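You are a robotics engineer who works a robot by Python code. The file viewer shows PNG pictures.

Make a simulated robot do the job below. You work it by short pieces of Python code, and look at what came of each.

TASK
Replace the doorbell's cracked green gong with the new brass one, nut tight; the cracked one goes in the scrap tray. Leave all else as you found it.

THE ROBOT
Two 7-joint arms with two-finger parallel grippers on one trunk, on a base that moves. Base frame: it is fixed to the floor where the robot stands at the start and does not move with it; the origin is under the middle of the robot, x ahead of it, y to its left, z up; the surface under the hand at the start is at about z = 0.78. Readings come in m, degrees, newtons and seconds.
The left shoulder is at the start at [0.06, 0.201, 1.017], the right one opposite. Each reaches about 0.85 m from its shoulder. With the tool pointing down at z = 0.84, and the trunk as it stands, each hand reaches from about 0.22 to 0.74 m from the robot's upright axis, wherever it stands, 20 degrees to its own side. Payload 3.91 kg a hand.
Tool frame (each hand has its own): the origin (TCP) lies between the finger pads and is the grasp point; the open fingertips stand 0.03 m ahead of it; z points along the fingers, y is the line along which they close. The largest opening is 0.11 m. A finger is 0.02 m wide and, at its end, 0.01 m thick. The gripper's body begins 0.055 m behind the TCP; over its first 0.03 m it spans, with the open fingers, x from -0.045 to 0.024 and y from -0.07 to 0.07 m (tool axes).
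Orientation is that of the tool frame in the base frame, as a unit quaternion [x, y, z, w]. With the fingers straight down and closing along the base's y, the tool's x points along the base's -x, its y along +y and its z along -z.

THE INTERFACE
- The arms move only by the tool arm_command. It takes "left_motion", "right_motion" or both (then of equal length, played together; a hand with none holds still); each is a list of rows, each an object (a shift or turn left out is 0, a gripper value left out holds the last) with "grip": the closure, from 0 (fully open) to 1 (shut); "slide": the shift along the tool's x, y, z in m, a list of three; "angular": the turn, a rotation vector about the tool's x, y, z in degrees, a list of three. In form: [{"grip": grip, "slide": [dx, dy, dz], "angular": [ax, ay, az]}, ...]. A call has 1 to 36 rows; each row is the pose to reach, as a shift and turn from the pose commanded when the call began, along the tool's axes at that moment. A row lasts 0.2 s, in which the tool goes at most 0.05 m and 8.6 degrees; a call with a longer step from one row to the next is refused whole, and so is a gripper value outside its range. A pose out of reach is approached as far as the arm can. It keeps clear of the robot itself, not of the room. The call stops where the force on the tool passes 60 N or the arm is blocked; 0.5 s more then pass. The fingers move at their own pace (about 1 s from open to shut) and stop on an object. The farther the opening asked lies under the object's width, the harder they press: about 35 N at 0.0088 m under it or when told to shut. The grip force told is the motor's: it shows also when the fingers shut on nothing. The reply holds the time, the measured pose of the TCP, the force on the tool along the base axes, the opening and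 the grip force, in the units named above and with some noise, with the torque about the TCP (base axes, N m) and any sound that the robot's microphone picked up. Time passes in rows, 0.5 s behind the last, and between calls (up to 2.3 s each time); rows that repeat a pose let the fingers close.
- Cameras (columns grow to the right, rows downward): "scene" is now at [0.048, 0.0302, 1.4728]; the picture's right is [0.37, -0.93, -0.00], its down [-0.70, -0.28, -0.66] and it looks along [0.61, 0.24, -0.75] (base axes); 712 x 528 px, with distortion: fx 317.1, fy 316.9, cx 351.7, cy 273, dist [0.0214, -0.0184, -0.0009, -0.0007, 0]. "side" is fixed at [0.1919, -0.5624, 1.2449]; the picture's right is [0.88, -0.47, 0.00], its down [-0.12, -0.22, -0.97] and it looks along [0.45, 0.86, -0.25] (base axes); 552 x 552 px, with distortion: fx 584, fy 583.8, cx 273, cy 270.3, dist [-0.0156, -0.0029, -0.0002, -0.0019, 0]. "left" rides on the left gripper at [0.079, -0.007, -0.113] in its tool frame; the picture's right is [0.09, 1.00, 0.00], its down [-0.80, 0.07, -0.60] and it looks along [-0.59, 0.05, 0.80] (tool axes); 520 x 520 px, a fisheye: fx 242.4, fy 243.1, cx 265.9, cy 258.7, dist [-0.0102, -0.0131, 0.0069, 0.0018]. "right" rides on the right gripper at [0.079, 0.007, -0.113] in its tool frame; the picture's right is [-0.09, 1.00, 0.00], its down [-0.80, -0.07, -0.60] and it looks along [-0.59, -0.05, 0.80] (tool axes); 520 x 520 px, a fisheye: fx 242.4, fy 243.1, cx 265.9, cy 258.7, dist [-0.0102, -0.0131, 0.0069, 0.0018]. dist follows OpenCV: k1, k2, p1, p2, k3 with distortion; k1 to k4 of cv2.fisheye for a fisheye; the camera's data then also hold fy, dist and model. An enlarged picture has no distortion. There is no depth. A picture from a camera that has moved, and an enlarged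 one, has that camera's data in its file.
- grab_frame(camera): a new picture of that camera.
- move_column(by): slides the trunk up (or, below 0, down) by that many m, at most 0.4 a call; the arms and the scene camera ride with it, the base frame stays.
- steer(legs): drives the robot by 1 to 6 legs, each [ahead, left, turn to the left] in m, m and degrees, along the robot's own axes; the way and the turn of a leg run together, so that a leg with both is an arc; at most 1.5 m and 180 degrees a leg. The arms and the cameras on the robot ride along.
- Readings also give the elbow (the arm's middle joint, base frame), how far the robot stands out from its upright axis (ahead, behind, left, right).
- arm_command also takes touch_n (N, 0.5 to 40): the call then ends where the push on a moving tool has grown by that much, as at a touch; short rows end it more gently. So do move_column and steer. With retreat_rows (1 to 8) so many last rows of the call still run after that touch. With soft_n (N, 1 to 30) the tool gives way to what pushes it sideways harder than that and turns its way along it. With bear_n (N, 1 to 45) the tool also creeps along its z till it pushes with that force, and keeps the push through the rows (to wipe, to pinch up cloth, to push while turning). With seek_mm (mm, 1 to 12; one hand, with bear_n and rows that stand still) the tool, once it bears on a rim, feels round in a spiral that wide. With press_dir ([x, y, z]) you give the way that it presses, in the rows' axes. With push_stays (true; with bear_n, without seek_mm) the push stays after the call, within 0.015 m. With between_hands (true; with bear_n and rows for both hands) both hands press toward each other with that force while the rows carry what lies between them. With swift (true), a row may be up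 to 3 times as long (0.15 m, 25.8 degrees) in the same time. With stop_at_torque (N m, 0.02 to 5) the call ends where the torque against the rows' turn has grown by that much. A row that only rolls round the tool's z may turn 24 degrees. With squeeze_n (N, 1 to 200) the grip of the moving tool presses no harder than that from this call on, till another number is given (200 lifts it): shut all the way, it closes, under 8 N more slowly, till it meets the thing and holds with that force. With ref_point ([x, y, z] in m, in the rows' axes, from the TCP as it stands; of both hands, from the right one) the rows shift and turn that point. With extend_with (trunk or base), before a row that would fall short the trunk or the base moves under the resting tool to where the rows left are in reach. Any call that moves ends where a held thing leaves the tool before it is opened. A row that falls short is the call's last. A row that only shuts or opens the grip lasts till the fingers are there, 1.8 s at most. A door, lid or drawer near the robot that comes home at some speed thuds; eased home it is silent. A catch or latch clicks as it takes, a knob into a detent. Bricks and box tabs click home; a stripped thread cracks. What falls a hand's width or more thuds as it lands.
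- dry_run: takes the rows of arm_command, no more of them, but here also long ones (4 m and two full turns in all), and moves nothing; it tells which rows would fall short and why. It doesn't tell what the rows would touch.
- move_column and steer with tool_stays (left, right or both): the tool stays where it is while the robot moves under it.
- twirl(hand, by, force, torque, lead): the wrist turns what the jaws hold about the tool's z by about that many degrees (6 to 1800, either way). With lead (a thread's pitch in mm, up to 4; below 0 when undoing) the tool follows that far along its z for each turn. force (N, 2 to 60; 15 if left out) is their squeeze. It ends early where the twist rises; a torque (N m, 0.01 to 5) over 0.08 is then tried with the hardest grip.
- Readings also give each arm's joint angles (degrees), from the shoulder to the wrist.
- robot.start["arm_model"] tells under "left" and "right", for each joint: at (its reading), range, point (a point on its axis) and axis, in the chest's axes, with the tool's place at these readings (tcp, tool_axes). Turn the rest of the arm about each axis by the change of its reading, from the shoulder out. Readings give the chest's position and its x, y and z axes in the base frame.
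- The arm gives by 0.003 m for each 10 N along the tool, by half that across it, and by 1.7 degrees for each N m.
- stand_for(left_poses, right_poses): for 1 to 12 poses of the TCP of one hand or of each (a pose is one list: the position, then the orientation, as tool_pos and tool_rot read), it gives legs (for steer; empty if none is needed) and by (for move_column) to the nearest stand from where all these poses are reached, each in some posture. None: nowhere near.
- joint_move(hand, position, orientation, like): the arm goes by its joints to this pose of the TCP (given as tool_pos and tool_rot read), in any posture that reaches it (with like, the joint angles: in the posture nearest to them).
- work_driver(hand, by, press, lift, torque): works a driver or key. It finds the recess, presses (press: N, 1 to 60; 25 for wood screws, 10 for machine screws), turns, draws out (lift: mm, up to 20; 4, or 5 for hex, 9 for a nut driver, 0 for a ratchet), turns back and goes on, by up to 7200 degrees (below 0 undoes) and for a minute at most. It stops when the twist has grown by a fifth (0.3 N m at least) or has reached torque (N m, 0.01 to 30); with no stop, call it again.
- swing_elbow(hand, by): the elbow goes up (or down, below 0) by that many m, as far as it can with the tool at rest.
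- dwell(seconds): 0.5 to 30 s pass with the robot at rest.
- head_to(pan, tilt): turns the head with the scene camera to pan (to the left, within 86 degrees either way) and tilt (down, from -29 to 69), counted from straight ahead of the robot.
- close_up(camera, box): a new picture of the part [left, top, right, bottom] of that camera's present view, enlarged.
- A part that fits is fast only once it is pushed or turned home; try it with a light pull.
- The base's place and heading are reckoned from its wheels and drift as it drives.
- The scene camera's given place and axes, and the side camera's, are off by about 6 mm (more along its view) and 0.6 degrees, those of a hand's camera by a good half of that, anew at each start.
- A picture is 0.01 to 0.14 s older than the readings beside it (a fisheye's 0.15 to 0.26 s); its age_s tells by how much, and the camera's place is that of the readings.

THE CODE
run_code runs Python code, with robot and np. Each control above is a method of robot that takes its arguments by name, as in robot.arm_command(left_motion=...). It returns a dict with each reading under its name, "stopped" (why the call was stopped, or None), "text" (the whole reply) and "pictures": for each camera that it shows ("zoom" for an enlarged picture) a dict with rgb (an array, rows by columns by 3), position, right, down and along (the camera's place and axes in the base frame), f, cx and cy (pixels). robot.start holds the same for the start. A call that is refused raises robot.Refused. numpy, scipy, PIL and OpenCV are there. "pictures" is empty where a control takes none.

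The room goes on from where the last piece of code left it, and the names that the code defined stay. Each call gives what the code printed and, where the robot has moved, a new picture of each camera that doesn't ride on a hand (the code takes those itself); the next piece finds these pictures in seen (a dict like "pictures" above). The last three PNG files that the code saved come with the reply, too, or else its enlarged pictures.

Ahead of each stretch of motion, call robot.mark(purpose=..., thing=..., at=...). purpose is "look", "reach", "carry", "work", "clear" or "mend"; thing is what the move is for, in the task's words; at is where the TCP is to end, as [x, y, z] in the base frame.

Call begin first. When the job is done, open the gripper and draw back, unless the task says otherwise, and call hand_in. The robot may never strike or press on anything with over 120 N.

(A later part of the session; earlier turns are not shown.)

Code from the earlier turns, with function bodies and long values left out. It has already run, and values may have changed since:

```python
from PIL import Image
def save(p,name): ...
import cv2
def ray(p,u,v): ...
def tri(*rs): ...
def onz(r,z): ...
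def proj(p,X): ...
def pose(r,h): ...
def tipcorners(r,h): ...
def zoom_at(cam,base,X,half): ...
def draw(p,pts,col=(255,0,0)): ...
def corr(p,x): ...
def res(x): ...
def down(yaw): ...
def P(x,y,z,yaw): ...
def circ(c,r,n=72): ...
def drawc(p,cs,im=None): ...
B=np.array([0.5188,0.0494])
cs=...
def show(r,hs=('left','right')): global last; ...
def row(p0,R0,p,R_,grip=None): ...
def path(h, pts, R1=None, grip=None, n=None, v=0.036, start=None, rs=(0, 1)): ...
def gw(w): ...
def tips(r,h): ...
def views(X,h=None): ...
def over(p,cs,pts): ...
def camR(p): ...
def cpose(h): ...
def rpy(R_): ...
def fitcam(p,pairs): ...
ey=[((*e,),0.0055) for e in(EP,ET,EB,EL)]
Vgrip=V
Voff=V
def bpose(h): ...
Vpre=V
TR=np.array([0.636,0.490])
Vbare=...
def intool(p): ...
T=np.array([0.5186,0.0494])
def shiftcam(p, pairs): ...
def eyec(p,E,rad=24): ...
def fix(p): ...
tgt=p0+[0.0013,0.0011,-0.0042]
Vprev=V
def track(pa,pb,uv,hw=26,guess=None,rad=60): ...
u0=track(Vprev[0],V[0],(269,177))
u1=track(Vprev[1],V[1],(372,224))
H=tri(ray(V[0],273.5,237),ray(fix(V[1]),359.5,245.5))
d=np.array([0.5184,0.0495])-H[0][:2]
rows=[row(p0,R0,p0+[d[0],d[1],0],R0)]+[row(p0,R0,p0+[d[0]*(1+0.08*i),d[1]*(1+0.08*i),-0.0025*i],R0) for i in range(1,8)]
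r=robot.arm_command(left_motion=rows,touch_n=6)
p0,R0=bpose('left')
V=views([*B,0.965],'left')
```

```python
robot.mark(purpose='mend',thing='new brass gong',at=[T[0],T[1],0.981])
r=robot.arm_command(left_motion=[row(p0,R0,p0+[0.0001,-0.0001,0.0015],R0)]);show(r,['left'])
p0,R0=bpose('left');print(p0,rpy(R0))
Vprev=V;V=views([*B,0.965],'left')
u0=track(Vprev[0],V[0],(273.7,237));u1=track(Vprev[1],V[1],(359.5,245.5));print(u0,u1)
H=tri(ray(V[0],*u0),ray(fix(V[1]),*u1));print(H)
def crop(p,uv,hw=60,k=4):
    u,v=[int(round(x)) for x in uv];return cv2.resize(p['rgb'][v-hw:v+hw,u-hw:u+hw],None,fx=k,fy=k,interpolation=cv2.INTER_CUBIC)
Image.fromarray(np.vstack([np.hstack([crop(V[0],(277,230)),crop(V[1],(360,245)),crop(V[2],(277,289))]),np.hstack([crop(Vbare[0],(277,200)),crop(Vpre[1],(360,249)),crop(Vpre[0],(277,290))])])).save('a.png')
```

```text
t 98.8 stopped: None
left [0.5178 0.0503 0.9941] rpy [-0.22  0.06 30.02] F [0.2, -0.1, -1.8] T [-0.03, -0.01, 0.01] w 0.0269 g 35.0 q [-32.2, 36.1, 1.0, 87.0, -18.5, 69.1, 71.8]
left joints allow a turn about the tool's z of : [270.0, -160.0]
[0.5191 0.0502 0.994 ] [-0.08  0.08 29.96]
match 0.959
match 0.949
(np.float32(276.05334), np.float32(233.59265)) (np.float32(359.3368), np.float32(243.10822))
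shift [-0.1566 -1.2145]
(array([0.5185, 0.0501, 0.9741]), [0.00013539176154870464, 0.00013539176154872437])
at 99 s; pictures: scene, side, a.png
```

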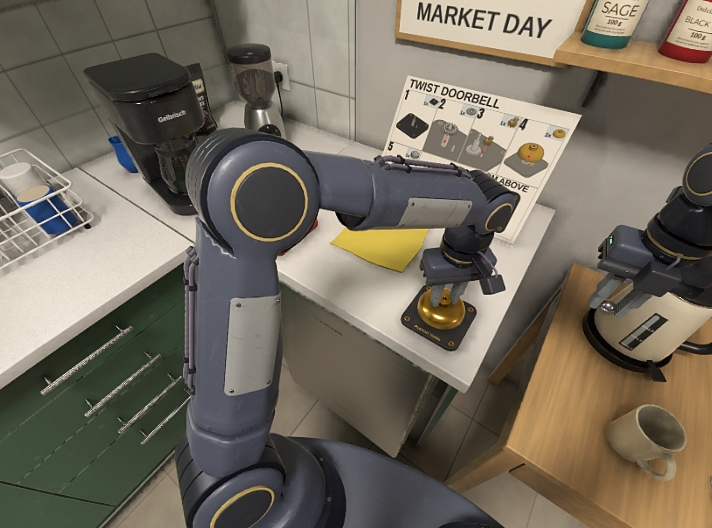

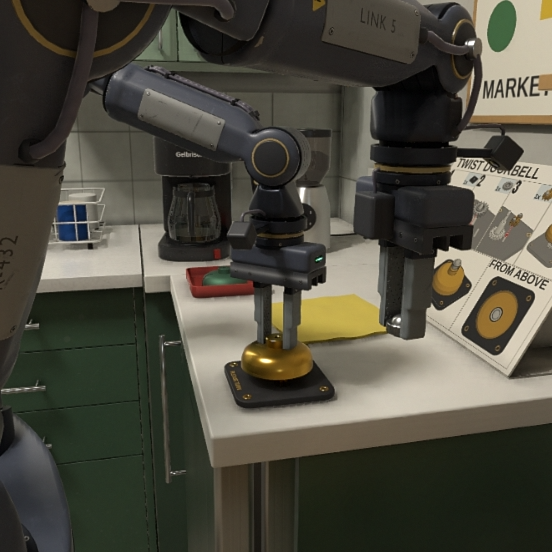

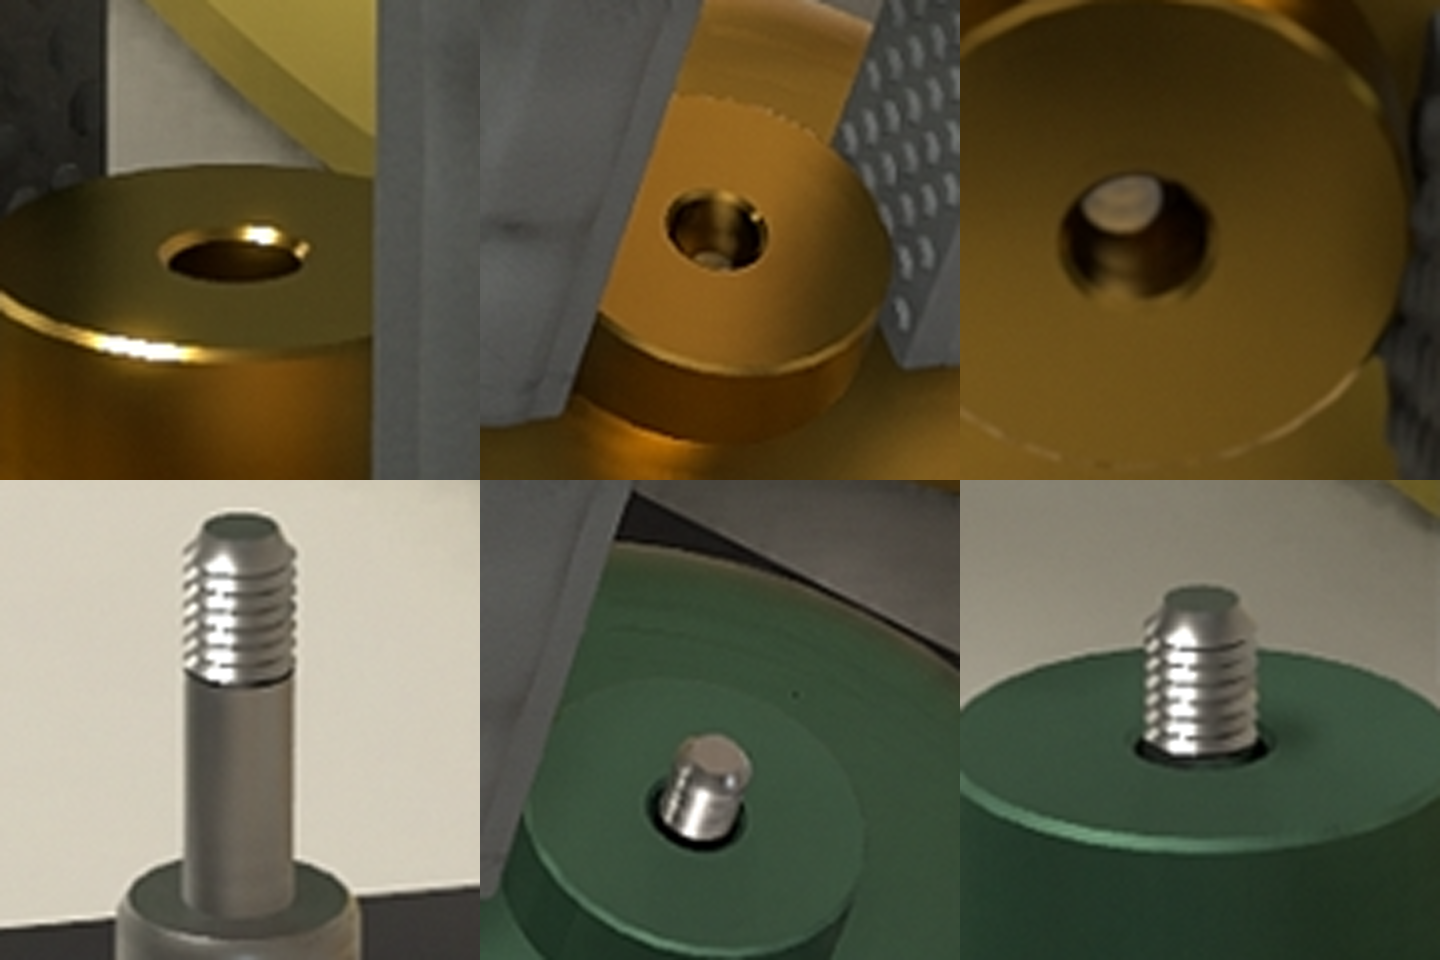

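```python
ST2=tri(ray(Vpre[0],277.2,260),ray(fix(Vpre[1]),360.2,259.2));H=tri(ray(V[0],275.6,233.3),ray(fix(V[1]),359,242.3));print(ST2,H)
d=np.array([0.0,-0.0009])
robot.mark(purpose='carry',thing='new brass gong',at=[T[0],T[1],0.981])
rows=[row(p0,R0,p0+[d[0],d[1],0],R0)]+[row(p0,R0,p0+[d[0],d[1]-0.00004*i,-z],R0) for i,z in enumerate([0.001,0.003,0.006,0.009,0.012,0.014,0.016,0.018,0.02])]
r=robot.arm_command(left_motion=rows,touch_n=6);show(r,['left'])
p0,R0=bpose('left');print(p0,rpy(R0))
V=views([*B,0.965],'left')
for p,n in zip(V,'abc'): Image.fromarray(drawc(p,ey+[((0.5186,0.0493,0.9603),0.0137),cs[4]] if n!='c' else [])).save(n+'.png')
```

```text
shift [-0.112  -0.9342]
shift [-0.1566 -1.2145]
(array([0.5182, 0.0489, 0.9687]), [0.00010722482803515401, 0.00010722482803507043]) (array([0.5186, 0.0503, 0.9742]), [2.335932089935019e-05, 2.3359320899196617e-05])
t 100.3 stopped: stopped in row 5 (left hand): the force on the tool changed by as much as was asked; the commanded pose now lies on the row's line, as far along as the tool got
left [0.5198 0.0489 0.9935] rpy [-0.11  0.03 30.02] F [-0.8, -0.2, -0.5] T [0.03, 0.01, -0.01] w 0.0269 g 34.8 q [-32.3, 36.4, 1.0, 86.7, -18.5, 69.1, 71.8]
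left joints allow a turn about the tool's z of : [270.0, -160.0]
stopped in row 5 (left hand) : the force on the tool changed by as much as was asked; the commanded pose now lies on the row's line, as far along as the tool got
[0.5195 0.0487 0.9938] [-0.03  0.02 30.  ]
at 100 s; pictures: scene, side, a.png, b.png, c.png
```

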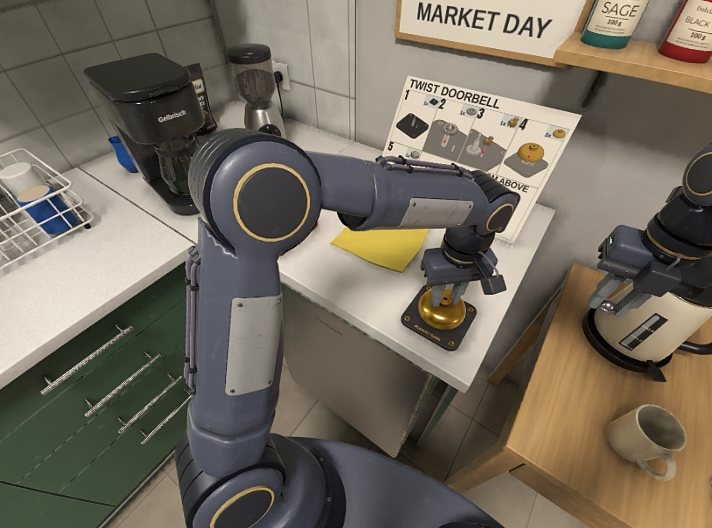

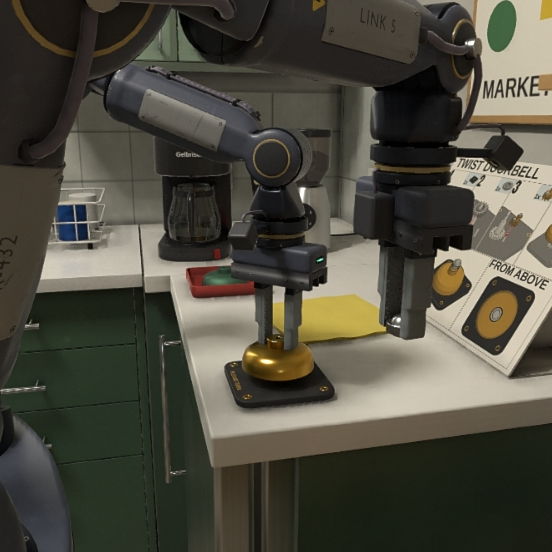

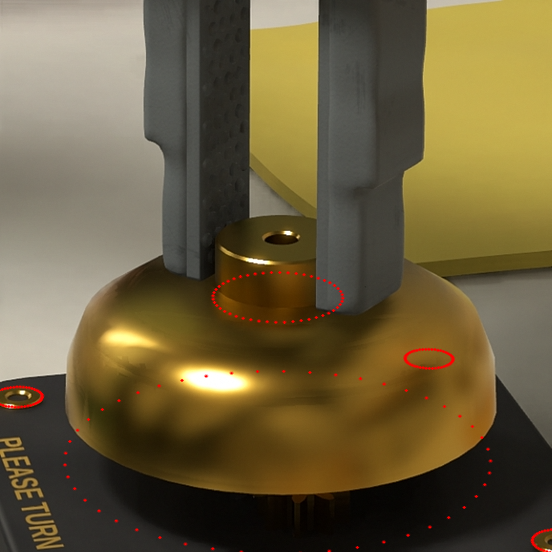

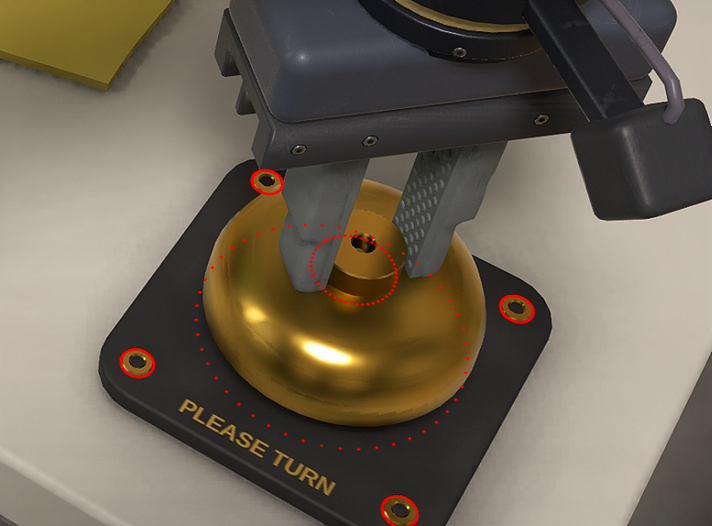

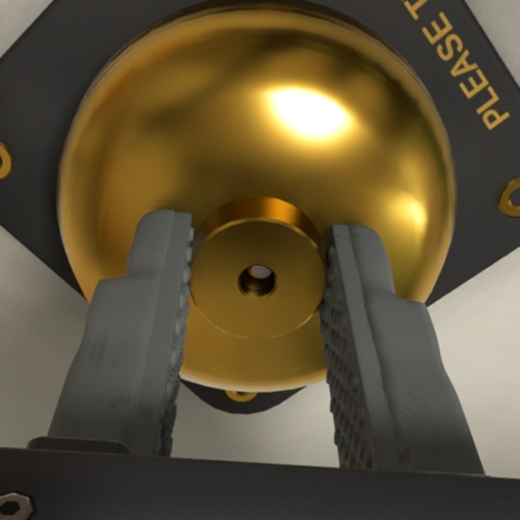

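```python
H=tri(ray(V[0],281,237.5),ray(fix(V[1]),363.5,243));print(H)
robot.mark(purpose='work',thing='new brass gong',at=[T[0],T[1],0.981])
r=robot.arm_command(left_motion=[{'slide':[0,0,0]}]*10,bear_n=8,seek_mm=3);show(r,['left'])
p0,R0=bpose('left');print(p0,rpy(R0))
V=views([*B,0.965],'left')
for p,n in zip(V,'abc'): Image.fromarray(drawc(p,ey+[((0.5186,0.0493,0.9603),0.0137),cs[4]] if n!='c' else [])).save(n+'.png')
```

```text
shift [-0.2543 -1.1357]
(array([0.5191, 0.0489, 0.9736]), [1.4749615603839987e-05, 1.4749615603829644e-05])
t 106.9 stopped: stopped in row 10 (left hand): it sank and bears again, or is held from two sides; the commanded pose is now the measured one
left [0.5191 0.0502 0.9808] rpy [-0.55  0.15 30.02] F [0.2, 0.4, -0.6] T [0.02, 0.01, 0.01] w 0.0269 g 34.9 q [-31.8, 36.7, 0.7, 88.6, -18.4, 66.3, 71.6]
left_mean force : [-1.18, 0.98, 4.76]
right_mean force : [0.04, 0.04, -0.29]
left joints allow a turn about the tool's z of : [270.0, -160.0]
the left tool went since the first touch : [-0.0004, 0.0013, -0.0129]
stopped in row 10 (left hand) : it sank and bears again, or is held from two sides; the commanded pose is now the measured one
[0.5197 0.0505 0.9808] [-0.57  0.19 29.99]
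at 107 s; pictures: scene, side, a.png, b.png, c.png
```

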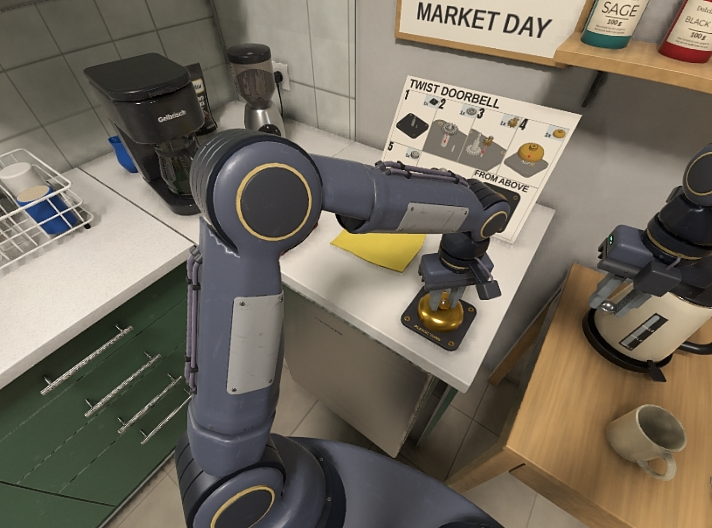

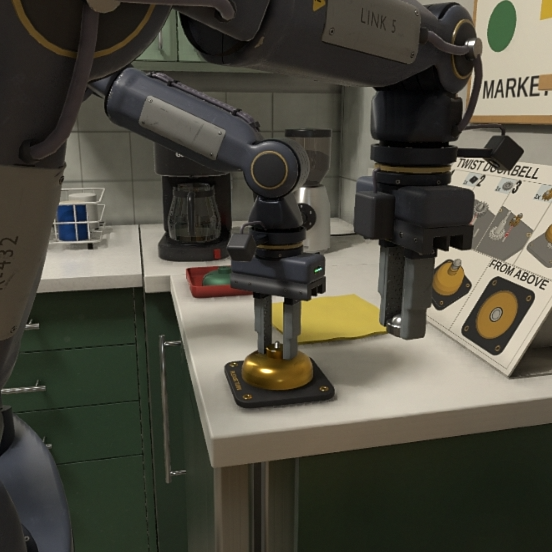

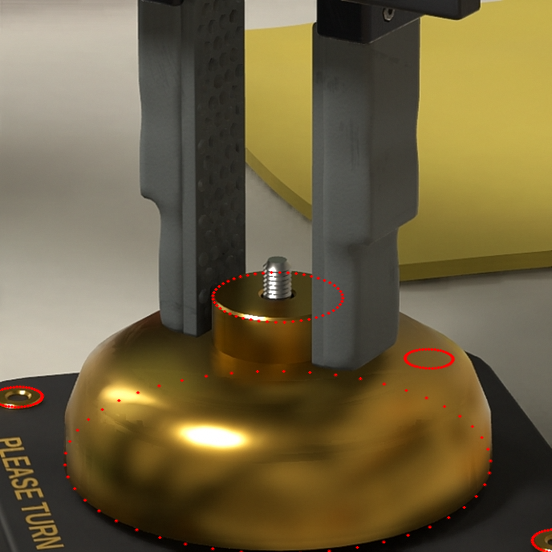

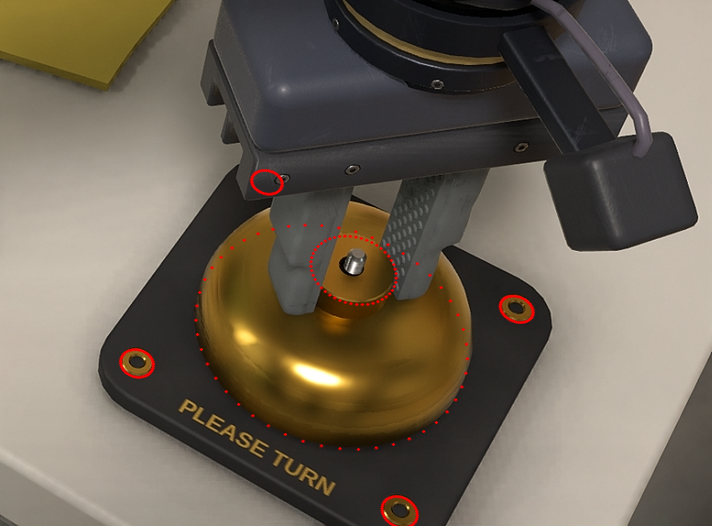

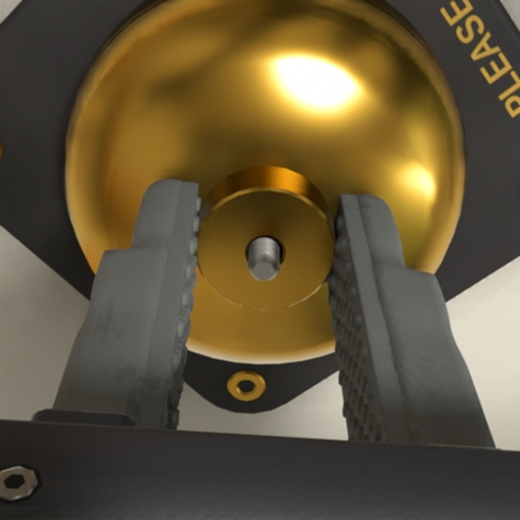

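```python
LP=np.array([0.46,0.31,1.13])
robot.mark(purpose='clear',thing='new brass gong',at=list(LP))
r=robot.arm_command(left_motion=[{'grip':gw(0.05)}]);show(r,['left'])
pl,Rl=bpose('left');pr,Rr=bpose('right')
ll=path('left',[pl+[0,0,0.035],pl+[0,0,0.10],LP],down(5),n=12,start=(pl,Rl),rs=(0.1,1))
NT=np.array([0.5180,0.0478,1.009])
rr=path('right',[[NT[0],NT[1]-0.01,1.085],[NT[0],NT[1],1.04],NT],down(-150),n=13,start=(pr,Rr),rs=(0,0.9))
ll=ll+[ll[-1]]*4;rr=[{'slide':[0,0,0]}]*3+rr
print([np.linalg.norm(((pr+Rr.apply(a_['slide']))-(pl+Rl.apply(b_['slide'])))[:2]).round(3) for a_,b_ in zip(rr,ll)])
t=robot.dry_run(right_motion=rr,left_motion=ll)['text'];print(t)
if t.startswith('every row'):
    robot.mark(purpose='carry',thing='doorbell nut',at=[NT[0],NT[1],0.999])
    r=robot.arm_command(right_motion=rr,left_motion=ll);show(r)
    p0,R0=bpose('right');print(p0,rpy(R0))
    V=views([*B,0.965],'right')
    for p,n in zip(V,'abc'): save(p,n+'.png')
```

```text
t 107.9 stopped: None
left [0.5192 0.0503 0.9807] rpy [-0.55  0.15 30.02] F [0.2, 0.0, 0.7] T [0.02, 0.01, -0.05] w 0.0501 g 0.0 q [-31.7, 36.7, 0.7, 88.5, -18.4, 66.3, 71.6]
left_mean force : [0.12, 0.09, -0.55]
right_mean force : [0.06, 0.02, -0.26]
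left joints allow a turn about the tool's z of : [270.0, -160.0]
[np.float64(0.23), np.float64(0.23), np.float64(0.23), np.float64(0.24), np.float64(0.264), np.float64(0.285), np.float64(0.301), np.float64(0.312), np.float64(0.316), np.float64(0.313), np.float64(0.301), np.float64(0.28), np.float64(0.271), np.float64(0.269), np.float64(0.269), np.float64(0.269)]
every row is in reach
t 112.1 stopped: None
left [0.4603 0.3084 1.1302] rpy [-0.11  0.01  5.16] F [-0.5, -0.2, 0.8] T [-0.02, -0.03, 0.04] w 0.0501 g 0.0 q [-13.2, 3.3, -3.7, 90.2, -19.6, 89.8, 15.5]
right [0.5179 0.0483 1.0098] rpy [  -0.28   -0.16 -150.2 ] F [0.4, -0.2, -1.4] T [-0.02, -0.01, -0.02] w 0.0244 g 27.0 q [-8.7, 40.5, 38.5, 85.6, -38.9, 79.6, -153.4]
left joints allow a turn about the tool's z of : [180.0, -150.0]
right joints allow a turn about the tool's z of : [360.0, -30.0]
[0.5176 0.048  1.0103] [  -0.28   -0.12 -150.12]
at 112 s; pictures: scene, side, a.png, b.png, c.png
```

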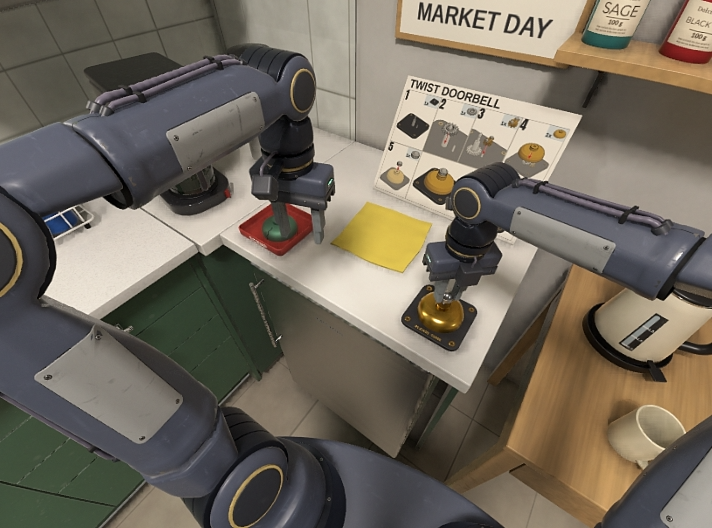

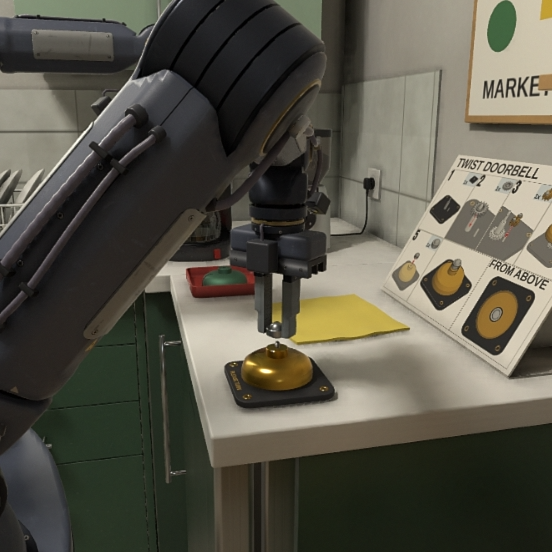

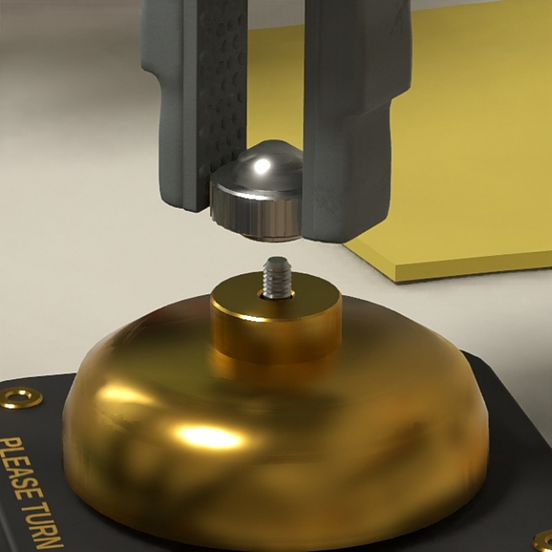

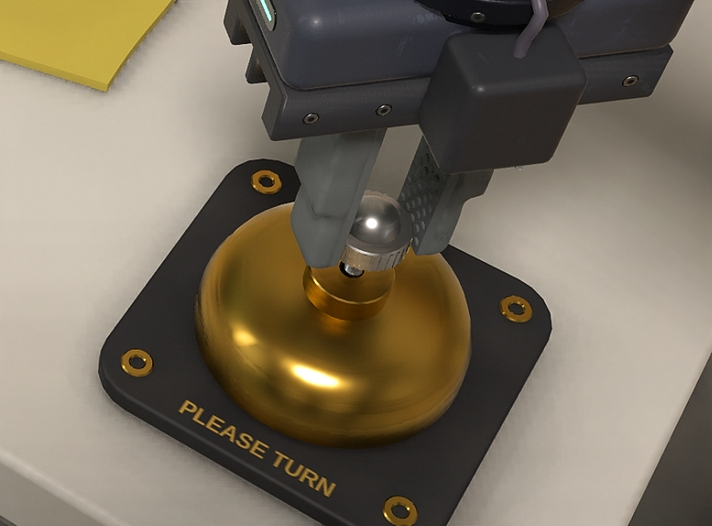

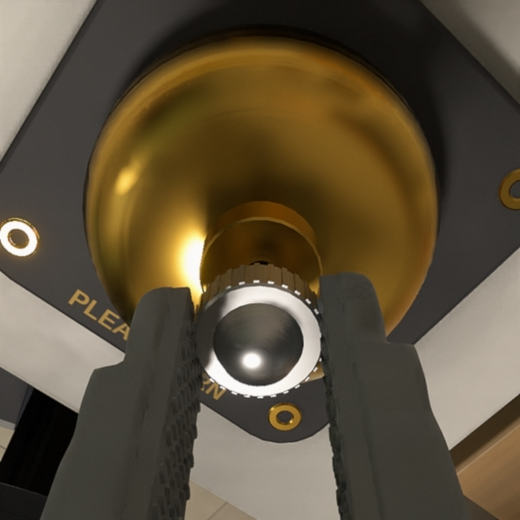

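```python
def hl(p,uv,rad=12):
    im=p['rgb'].astype(float).min(2);yy,xx=np.mgrid[:im.shape[0],:im.shape[1]]
    m=((xx-uv[0])**2+(yy-uv[1])**2<rad**2);w=np.clip(im-0.88*im[m].max(),0,None)*m
    return (xx*w).sum()/w.sum(),(yy*w).sum()/w.sum()
def nutpos(Vv,a,b):
    a,b=hl(Vv[0],a),hl(Vv[1],b);print(a,b);return tri(ray(Vv[0],*a),ray(fix(Vv[1]),*b))
n0=nutpos(Vgrip,(267,232),(362,252));n1=nutpos(Voff,(265,191),(368,236));n2=nutpos(V,(262,165),(372,223))
print(n0,n1,n2);print(n1[0]-n0[0],n2[0]-n0[0])
```

```text
(np.float64(265.8310755148742), np.float64(232.05583524027463)) (np.float64(361.3975767532601), np.float64(251.9998973200534))
shift [-0.251  -1.0557]
(np.float64(264.7208101311299), np.float64(191.84982935153587)) (np.float64(367.0245746691872), np.float64(235.95592478360365))
shift [-0.1577 -0.8978]
(np.float64(261.6284089899618), np.float64(165.77427378520036)) (np.float64(371.2257025761123), np.float64(222.95540593286492))
shift [-0.1608 -1.0594]
(array([0.5159, 0.0496, 0.9752]), [2.977292746472864e-05, 2.977292746476169e-05]) (array([0.5157, 0.0497, 0.9842]), [2.7435484811512636e-05, 2.7435484811403243e-05]) (array([0.5147, 0.0494, 0.9902]), [3.079325148776334e-05, 3.079325148791197e-05])
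[-0.0002  0.0002  0.009 ] [-0.0012 -0.0002  0.015 ]
at 112 s; pictures: none, as the robot has not moved
```

```python
def nutnow(guess):
    global V
    V=views([*B,0.965],'right')
    n=nutpos(V,proj(V[0],guess)[0],proj(V[1],guess)[0]);print('nut offset from seated',n[0]-n0[0],n[1]);return n[0]
r=robot.arm_command(right_motion=path('right',[p0+[0.001,0.0002,-0.006]],n=2,start=(p0,R0)),touch_n=3);show(r,['right'])
p0,R0=bpose('right');n=nutnow(n0[0]+[0,0,0.009]);e=n-n0[0]
if np.linalg.norm(e[:2])<0.001:
    rows=[row(p0,R0,p0+[-0.7*e[0],-0.7*e[1],-z],R0) for z in(0.0005,0.002,0.0035,0.005,0.0065,0.008,0.009)]
    r=robot.arm_command(right_motion=rows,touch_n=3);show(r,['right'])
    p1,R1=bpose('right');n=nutnow(n+p1-p0)
for p,nm in zip(V,'abc'): save(p,nm+'.png')
```

```text
t 112.9 stopped: None
right [0.5196 0.0485 1.0038] rpy [  -0.25   -0.05 -150.2 ] F [-0.3, -0.5, -0.6] T [0.01, 0.0, -0.01] w 0.0244 g 26.8 q [-8.6, 41.0, 38.2, 85.9, -39.3, 78.8, -153.4]
right joints allow a turn about the tool's z of : [360.0, -30.0]
(np.float64(267.844041685546), np.float64(193.24499320344356)) (np.float64(367.5534902515406), np.float64(231.20709162541672))
shift [-0.2176 -1.3226]
nut offset from seated [ 0.0004 -0.0001  0.0086] [2.5200699118340394e-05, 2.5200699118594267e-05]
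t 114.4 stopped: stopped in row 5 (right hand): the force on the tool changed by as much as was asked; the commanded pose now lies on the row's line, as far along as the tool got
right [0.518  0.0493 0.9984] rpy [   0.05   -0.25 -150.2 ] F [-0.8, -0.7, -0.4] T [0.04, 0.0, 0.01] w 0.0244 g 27.3 q [-8.7, 41.3, 37.9, 86.4, -39.7, 78.4, -153.0]
right joints allow a turn about the tool's z of : [360.0, -30.0]
stopped in row 5 (right hand) : the force on the tool changed by as much as was asked; the commanded pose now lies on the row's line, as far along as the tool got
(np.float64(266.0396618985696), np.float64(214.61926435073377)) (np.float64(363.9329378644681), np.float64(240.93695958174138))
shift [ 0.3413 -0.918 ]
nut offset from seated [0.0001 0.     0.0039] [4.4216678365431324e-05, 4.4216678365257344e-05]
at 114 s; pictures: scene, side, a.png, b.png, c.png
```

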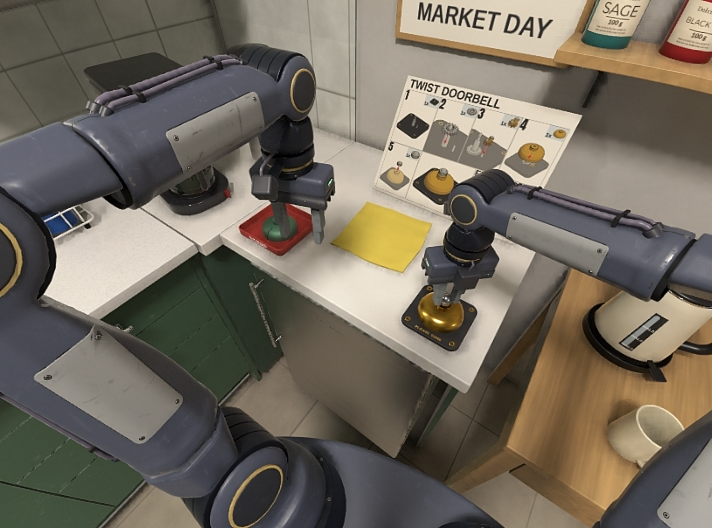

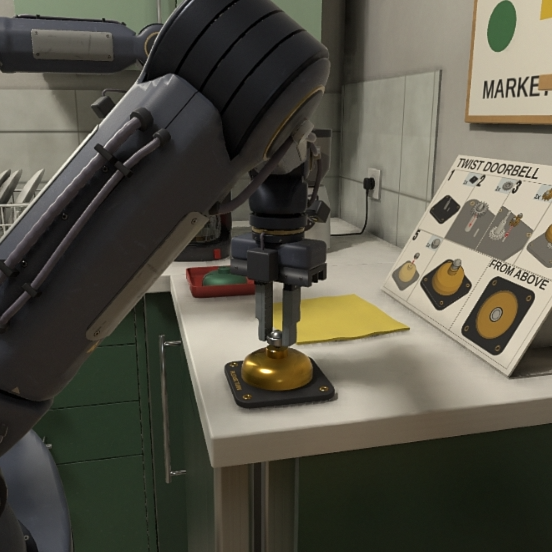

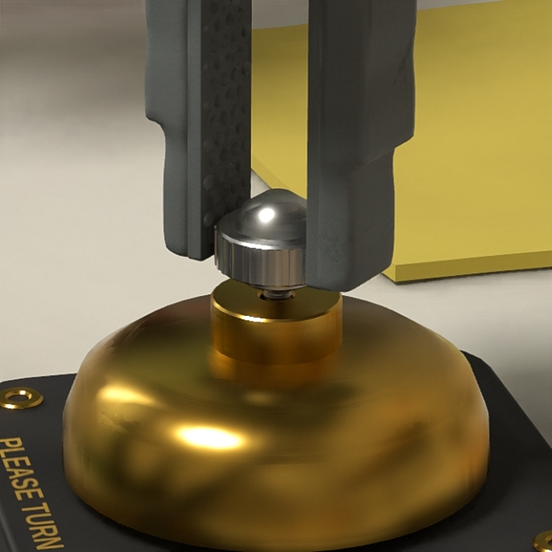

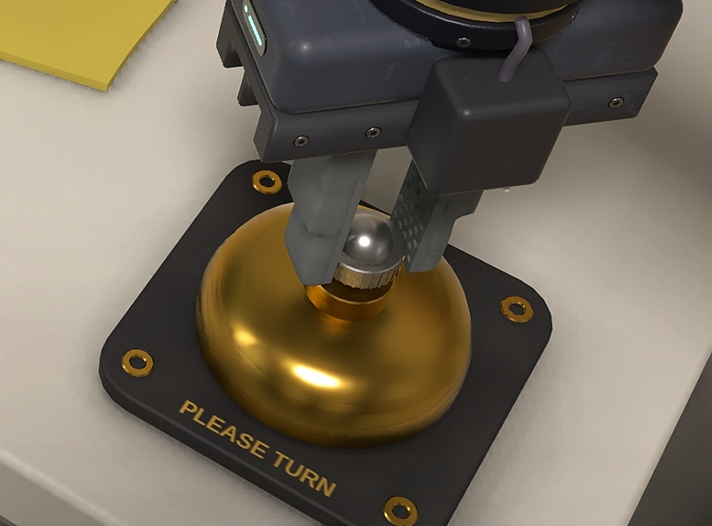

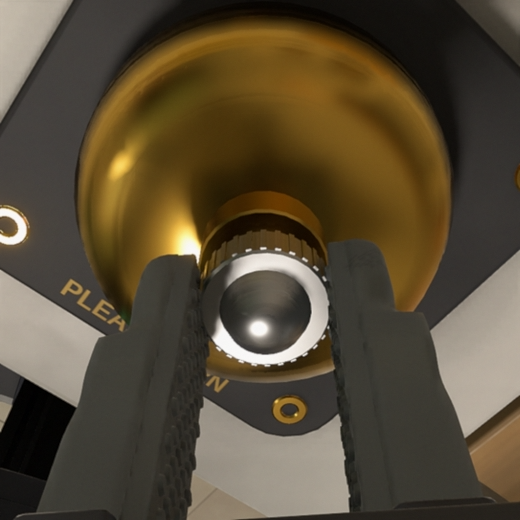

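```python
robot.mark(purpose='work',thing='doorbell nut',at=[0.518,0.049,0.9945])
angs=[10,28,48,68,88,108,128,148,168,180]
r=robot.arm_command(right_motion=[{'angular':[0,0,a_],'slide':[0,0,a_/360*0.001]} for a_ in angs],bear_n=3,stop_at_torque=0.25);show(r,['right'])
n=nutnow(n)
for p,nm in zip(V,'abc'): Image.fromarray(drawc(p,ey if nm!='c' else [])).save(nm+'.png')
```

```text
t 116.8 stopped: None
right [0.5179 0.0493 0.9979] rpy [-0.11  0.03 30.02] F [-0.7, -1.1, 1.9] T [0.03, 0.01, 0.02] w 0.0244 g 27.5 q [-33.1, 36.0, 0.0, 86.6, -18.0, 69.6, 11.1]
right joints allow a turn about the tool's z of : [220.0, -210.0]
(np.float64(266.135921451518), np.float64(216.80652459164742)) (np.float64(364.0219544572654), np.float64(241.48238537731035))
shift [ 0.5598 -0.8494]
nut offset from seated [0.0001 0.0001 0.0034] [1.0740892484804155e-05, 1.0740892484693156e-05]
at 117 s; pictures: scene, side, a.png, b.png, c.png
```

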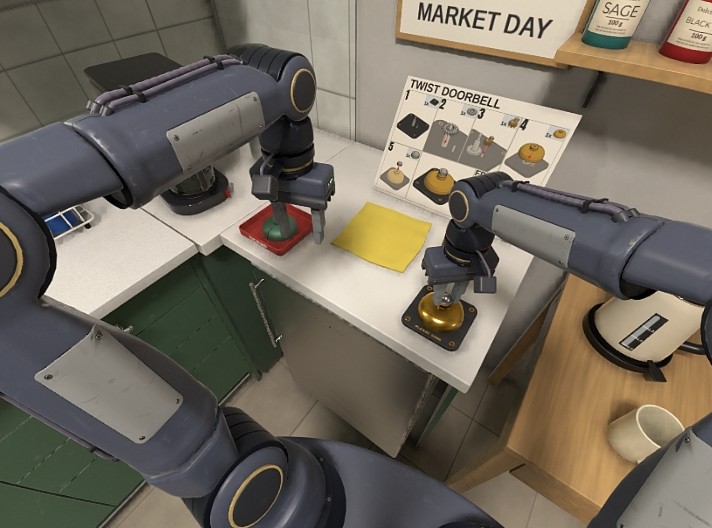

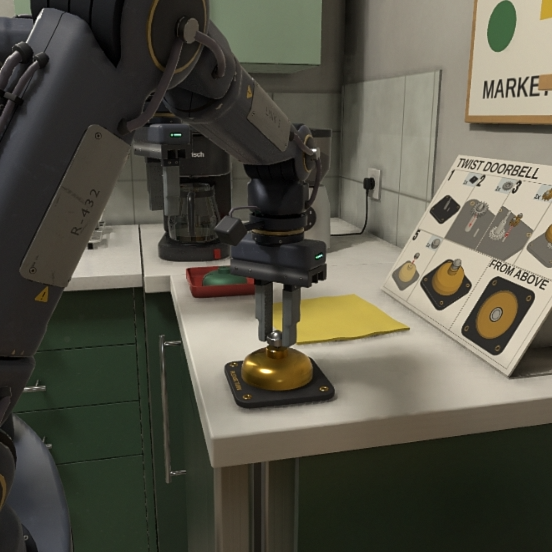

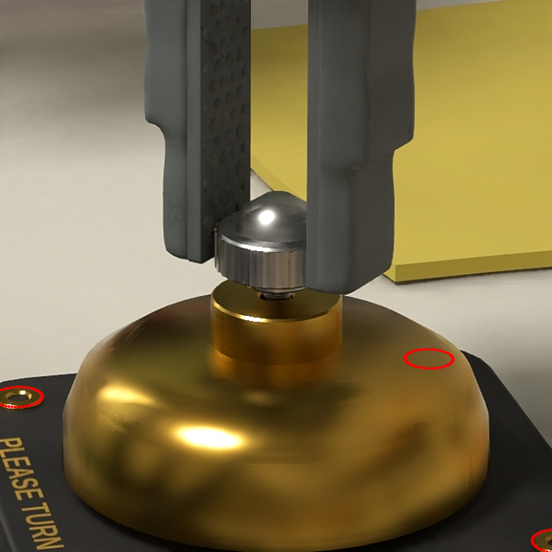

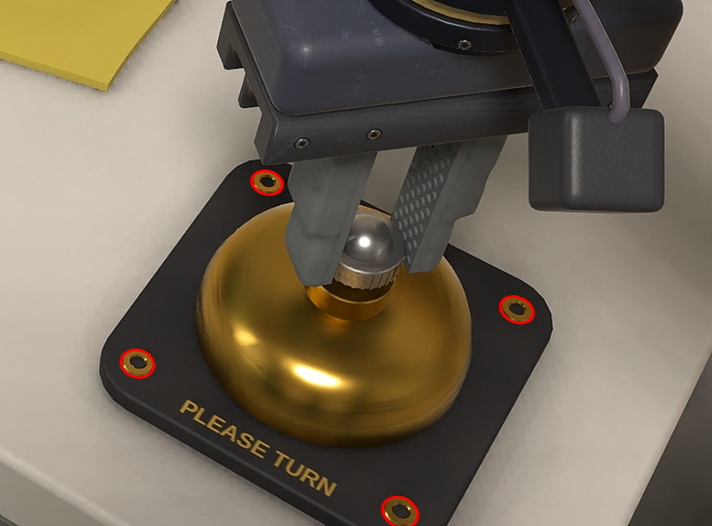

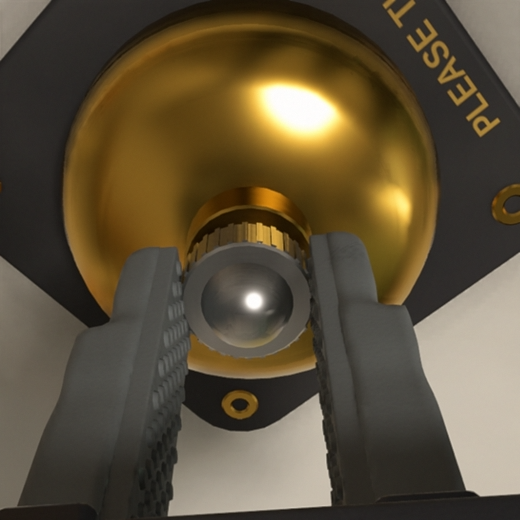

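```python
r=robot.twirl(hand='right',by=1260,force=15,lead=1.0);show(r,['right'])
V=views([*B,0.965],'right')
for p,nm in zip(V,'abc'): Image.fromarray(drawc(p,ey+[cs[0]] if nm!='c' else [])).save(nm+'.png')
print(hl(V[0],(266,230)))
```

```text
t 167.4 stopped: None
right [0.5183 0.0497 0.9973] rpy [  -0.51   -0.58 -150.45] F [0.1, -0.1, 0.8] T [-0.01, 0.0, 0.01] w 0.0386 g 0.0 q [-66.5, 48.7, -55.7, 86.3, 21.1, 70.9, 161.4]
left_mean force : [0.02, -0.04, 0.06]
right_mean force : [1.03, -0.52, -0.8]
fingers rolled : 1260.0
strokes : 8
(np.float64(266.08911052975805), np.float64(232.02395356442122))
at 167 s; pictures: scene, side, a.png, b.png, c.png
```

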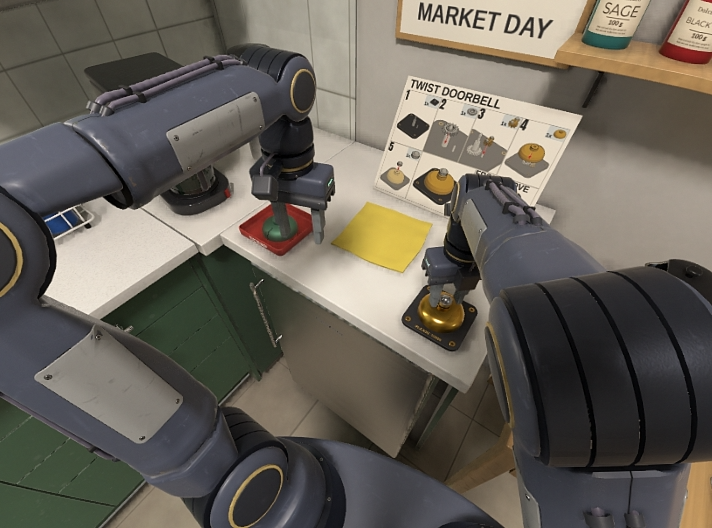

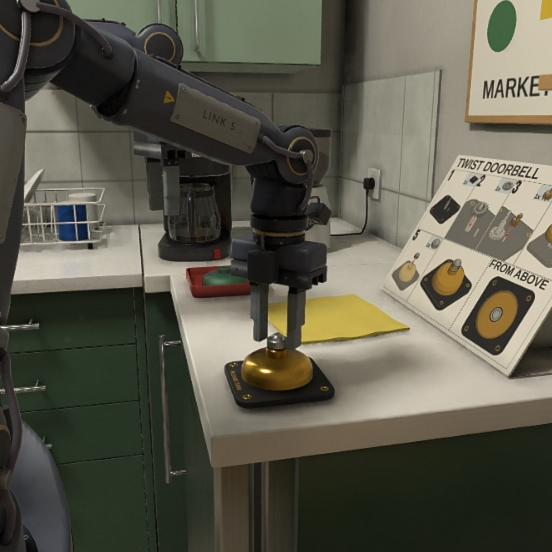

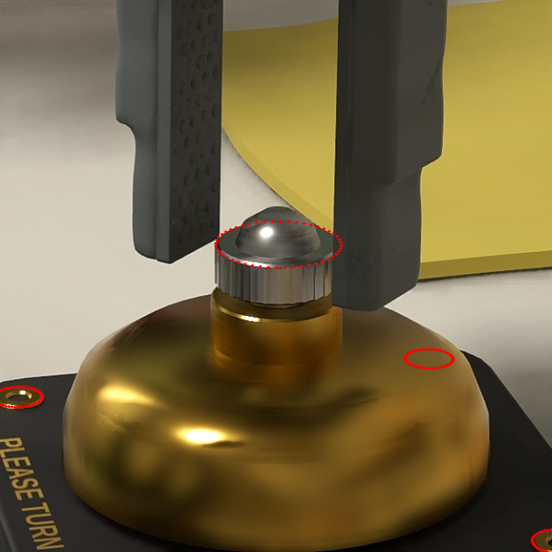

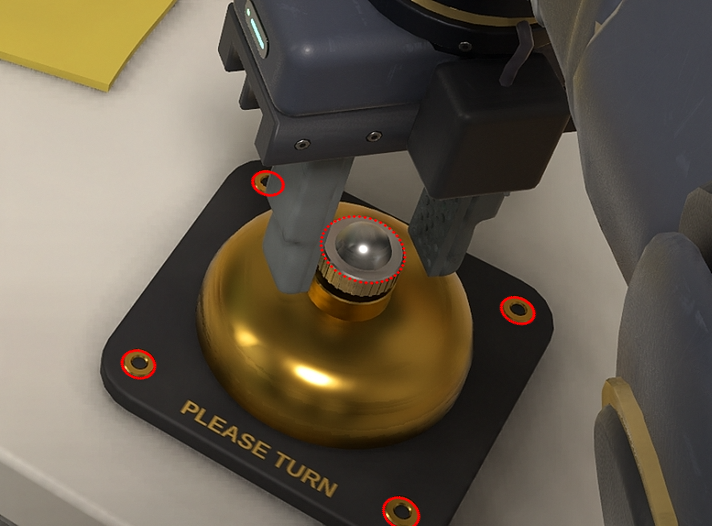

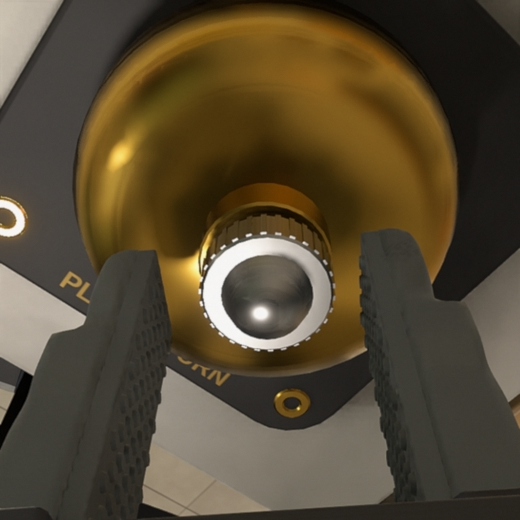

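```python
p0,R0=bpose('right');print(p0,rpy(R0))
tgt=np.array([0.5181,0.0488,0.9945])
robot.mark(purpose='work',thing='doorbell nut',at=list(tgt))
R1=down(-10)
us=[0.06,0.2,0.35,0.5,0.65,0.8,0.94,1.0]
rows=[{'angular':[0,0,-140*u],'slide':[0,0,0]} for u in us[:-1]]+[row(p0,R0,(p0+tgt)/2,down(-13)),row(p0,R0,tgt,R1)]
rows.append(dict(rows[-1],grip=1.0))
print(robot.dry_run(right_motion=rows)['text'])
r=robot.arm_command(right_motion=rows,squeeze_n=35);show(r,['right'])
Vt0=views([*B,0.965],'right')
r=robot.arm_command(right_motion=[{'angular':[0,0,2.5*i]} for i in range(1,11)],bear_n=8,stop_at_torque=0.22);show(r,['right'])
V=views([*B,0.965],'right')
for p,nm in zip(V[:2],'ab'): Image.fromarray(drawc(p,ey+[cs[0]])).save(nm+'.png')
Image.fromarray(np.hstack([Vt0[2]['rgb'],V[2]['rgb']])).save('c.png')
```

```text
[0.5186 0.0487 0.9969] [  -0.48   -0.6  -150.44]
every row is in reach
t 170.3 stopped: None
right [0.5188 0.0491 0.9939] rpy [-0.24  0.09 -9.98] F [0.9, 1.4, 0.1] T [0.03, 0.06, 0.03] w 0.0248 g 35.3 q [-46.6, 37.6, -20.3, 87.1, -5.8, 67.1, 41.7]
right joints allow a turn about the tool's z of : [180.0, -240.0]
t 174.3 stopped: stopped in row 9 (right hand): the torque grew by the amount asked; the commanded pose is now the measured one
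right [0.519  0.0492 0.9938] rpy [ -0.03   0.11 -29.8 ] F [0.1, -0.5, -0.3] T [0.07, -0.01, -0.1] w 0.0248 g 35.5 q [-49.4, 38.4, -24.8, 87.0, -2.7, 67.0, 59.0]
right joints allow a turn about the tool's z of : [160.0, -260.0]
stopped in row 9 (right hand) : the torque grew by the amount asked; the commanded pose is now the measured one
at 174 s; pictures: scene, side, a.png, b.png, c.png
```

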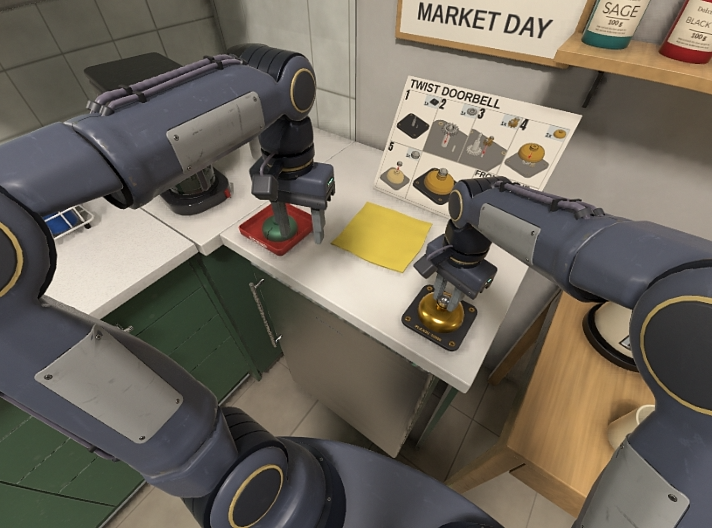

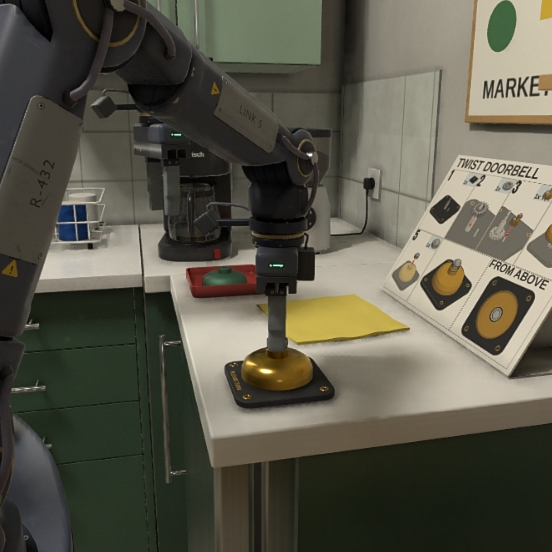

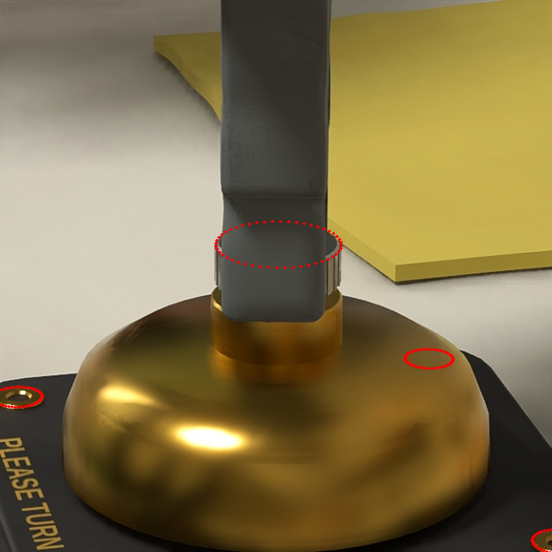

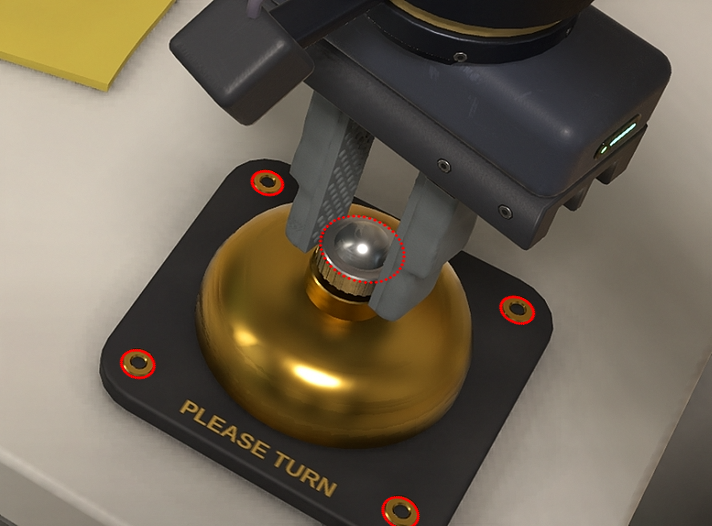

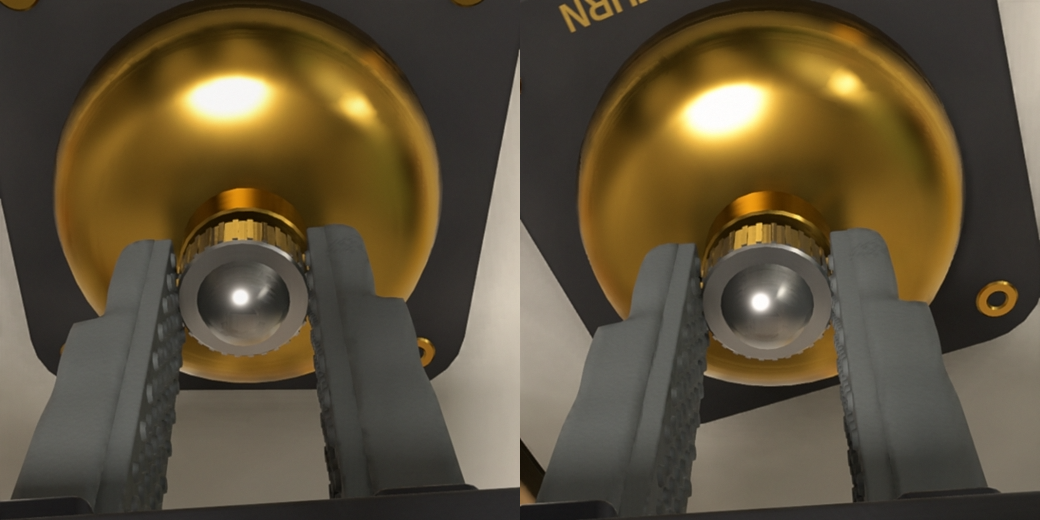

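```python
RP=np.array([0.47,-0.15,1.10])
robot.mark(purpose='clear',thing='doorbell nut',at=list(RP))
r=robot.arm_command(right_motion=[{'grip':gw(0.05)}]);show(r,['right'])
p0,R0=bpose('right')
rows=path('right',[p0+[0,0,0.035],p0+[0,0,0.095],RP],down(-10),grip=0.0,n=11,start=(p0,R0),rs=(0.1,1))
r=robot.arm_command(right_motion=rows);show(r)
V=views([*B,0.965]);print(hl(V[0],(266,232)),hl(Vgrip[0],(266,232)))
Image.fromarray(np.hstack([V[0]['rgb'][:526],drawc(V[1],ey)])).save('a.png')
W=views([*TR,0.93]);Image.fromarray(np.hstack([W[0]['rgb'][:526],W[1]['rgb']])).save('b.png')
```

```text
t 175.0 stopped: None
right [0.5175 0.0496 0.995 ] rpy [ -0.03   0.11 -29.18] F [0.1, -0.1, -0.2] T [-0.03, 0.0, -0.01] w 0.0497 g 0.1 q [-49.3, 38.5, -24.6, 86.9, -2.7, 67.2, 58.6]
left_mean force : [-0.19, -0.03, 0.31]
right_mean force : [-0.05, -0.37, -0.51]
right joints allow a turn about the tool's z of : [160.0, -260.0]
t 177.7 stopped: None
left [0.4601 0.308  1.1303] rpy [-0.11  0.01  5.16] F [-0.4, -0.1, -0.3] T [0.03, 0.04, 0.02] w 0.0501 g 0.1 q [-13.2, 3.4, -3.8, 90.2, -19.6, 89.8, 15.4]
right [ 0.4692 -0.1519  1.0976] rpy [ -0.08  -0.35 -10.33] F [0.7, 0.5, -0.6] T [0.03, -0.02, 0.02] w 0.1101 g 0.0 q [-40.7, 8.4, -27.7, 94.8, -15.9, 82.2, 26.1]
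right joints allow a turn about the tool's z of : [150.0, -200.0]
(np.float64(266.12375907047146), np.float64(232.5918176557005)) (np.float64(265.8310755148742), np.float64(232.05583524027463))
at 178 s; pictures: scene, side, a.png, b.png
```

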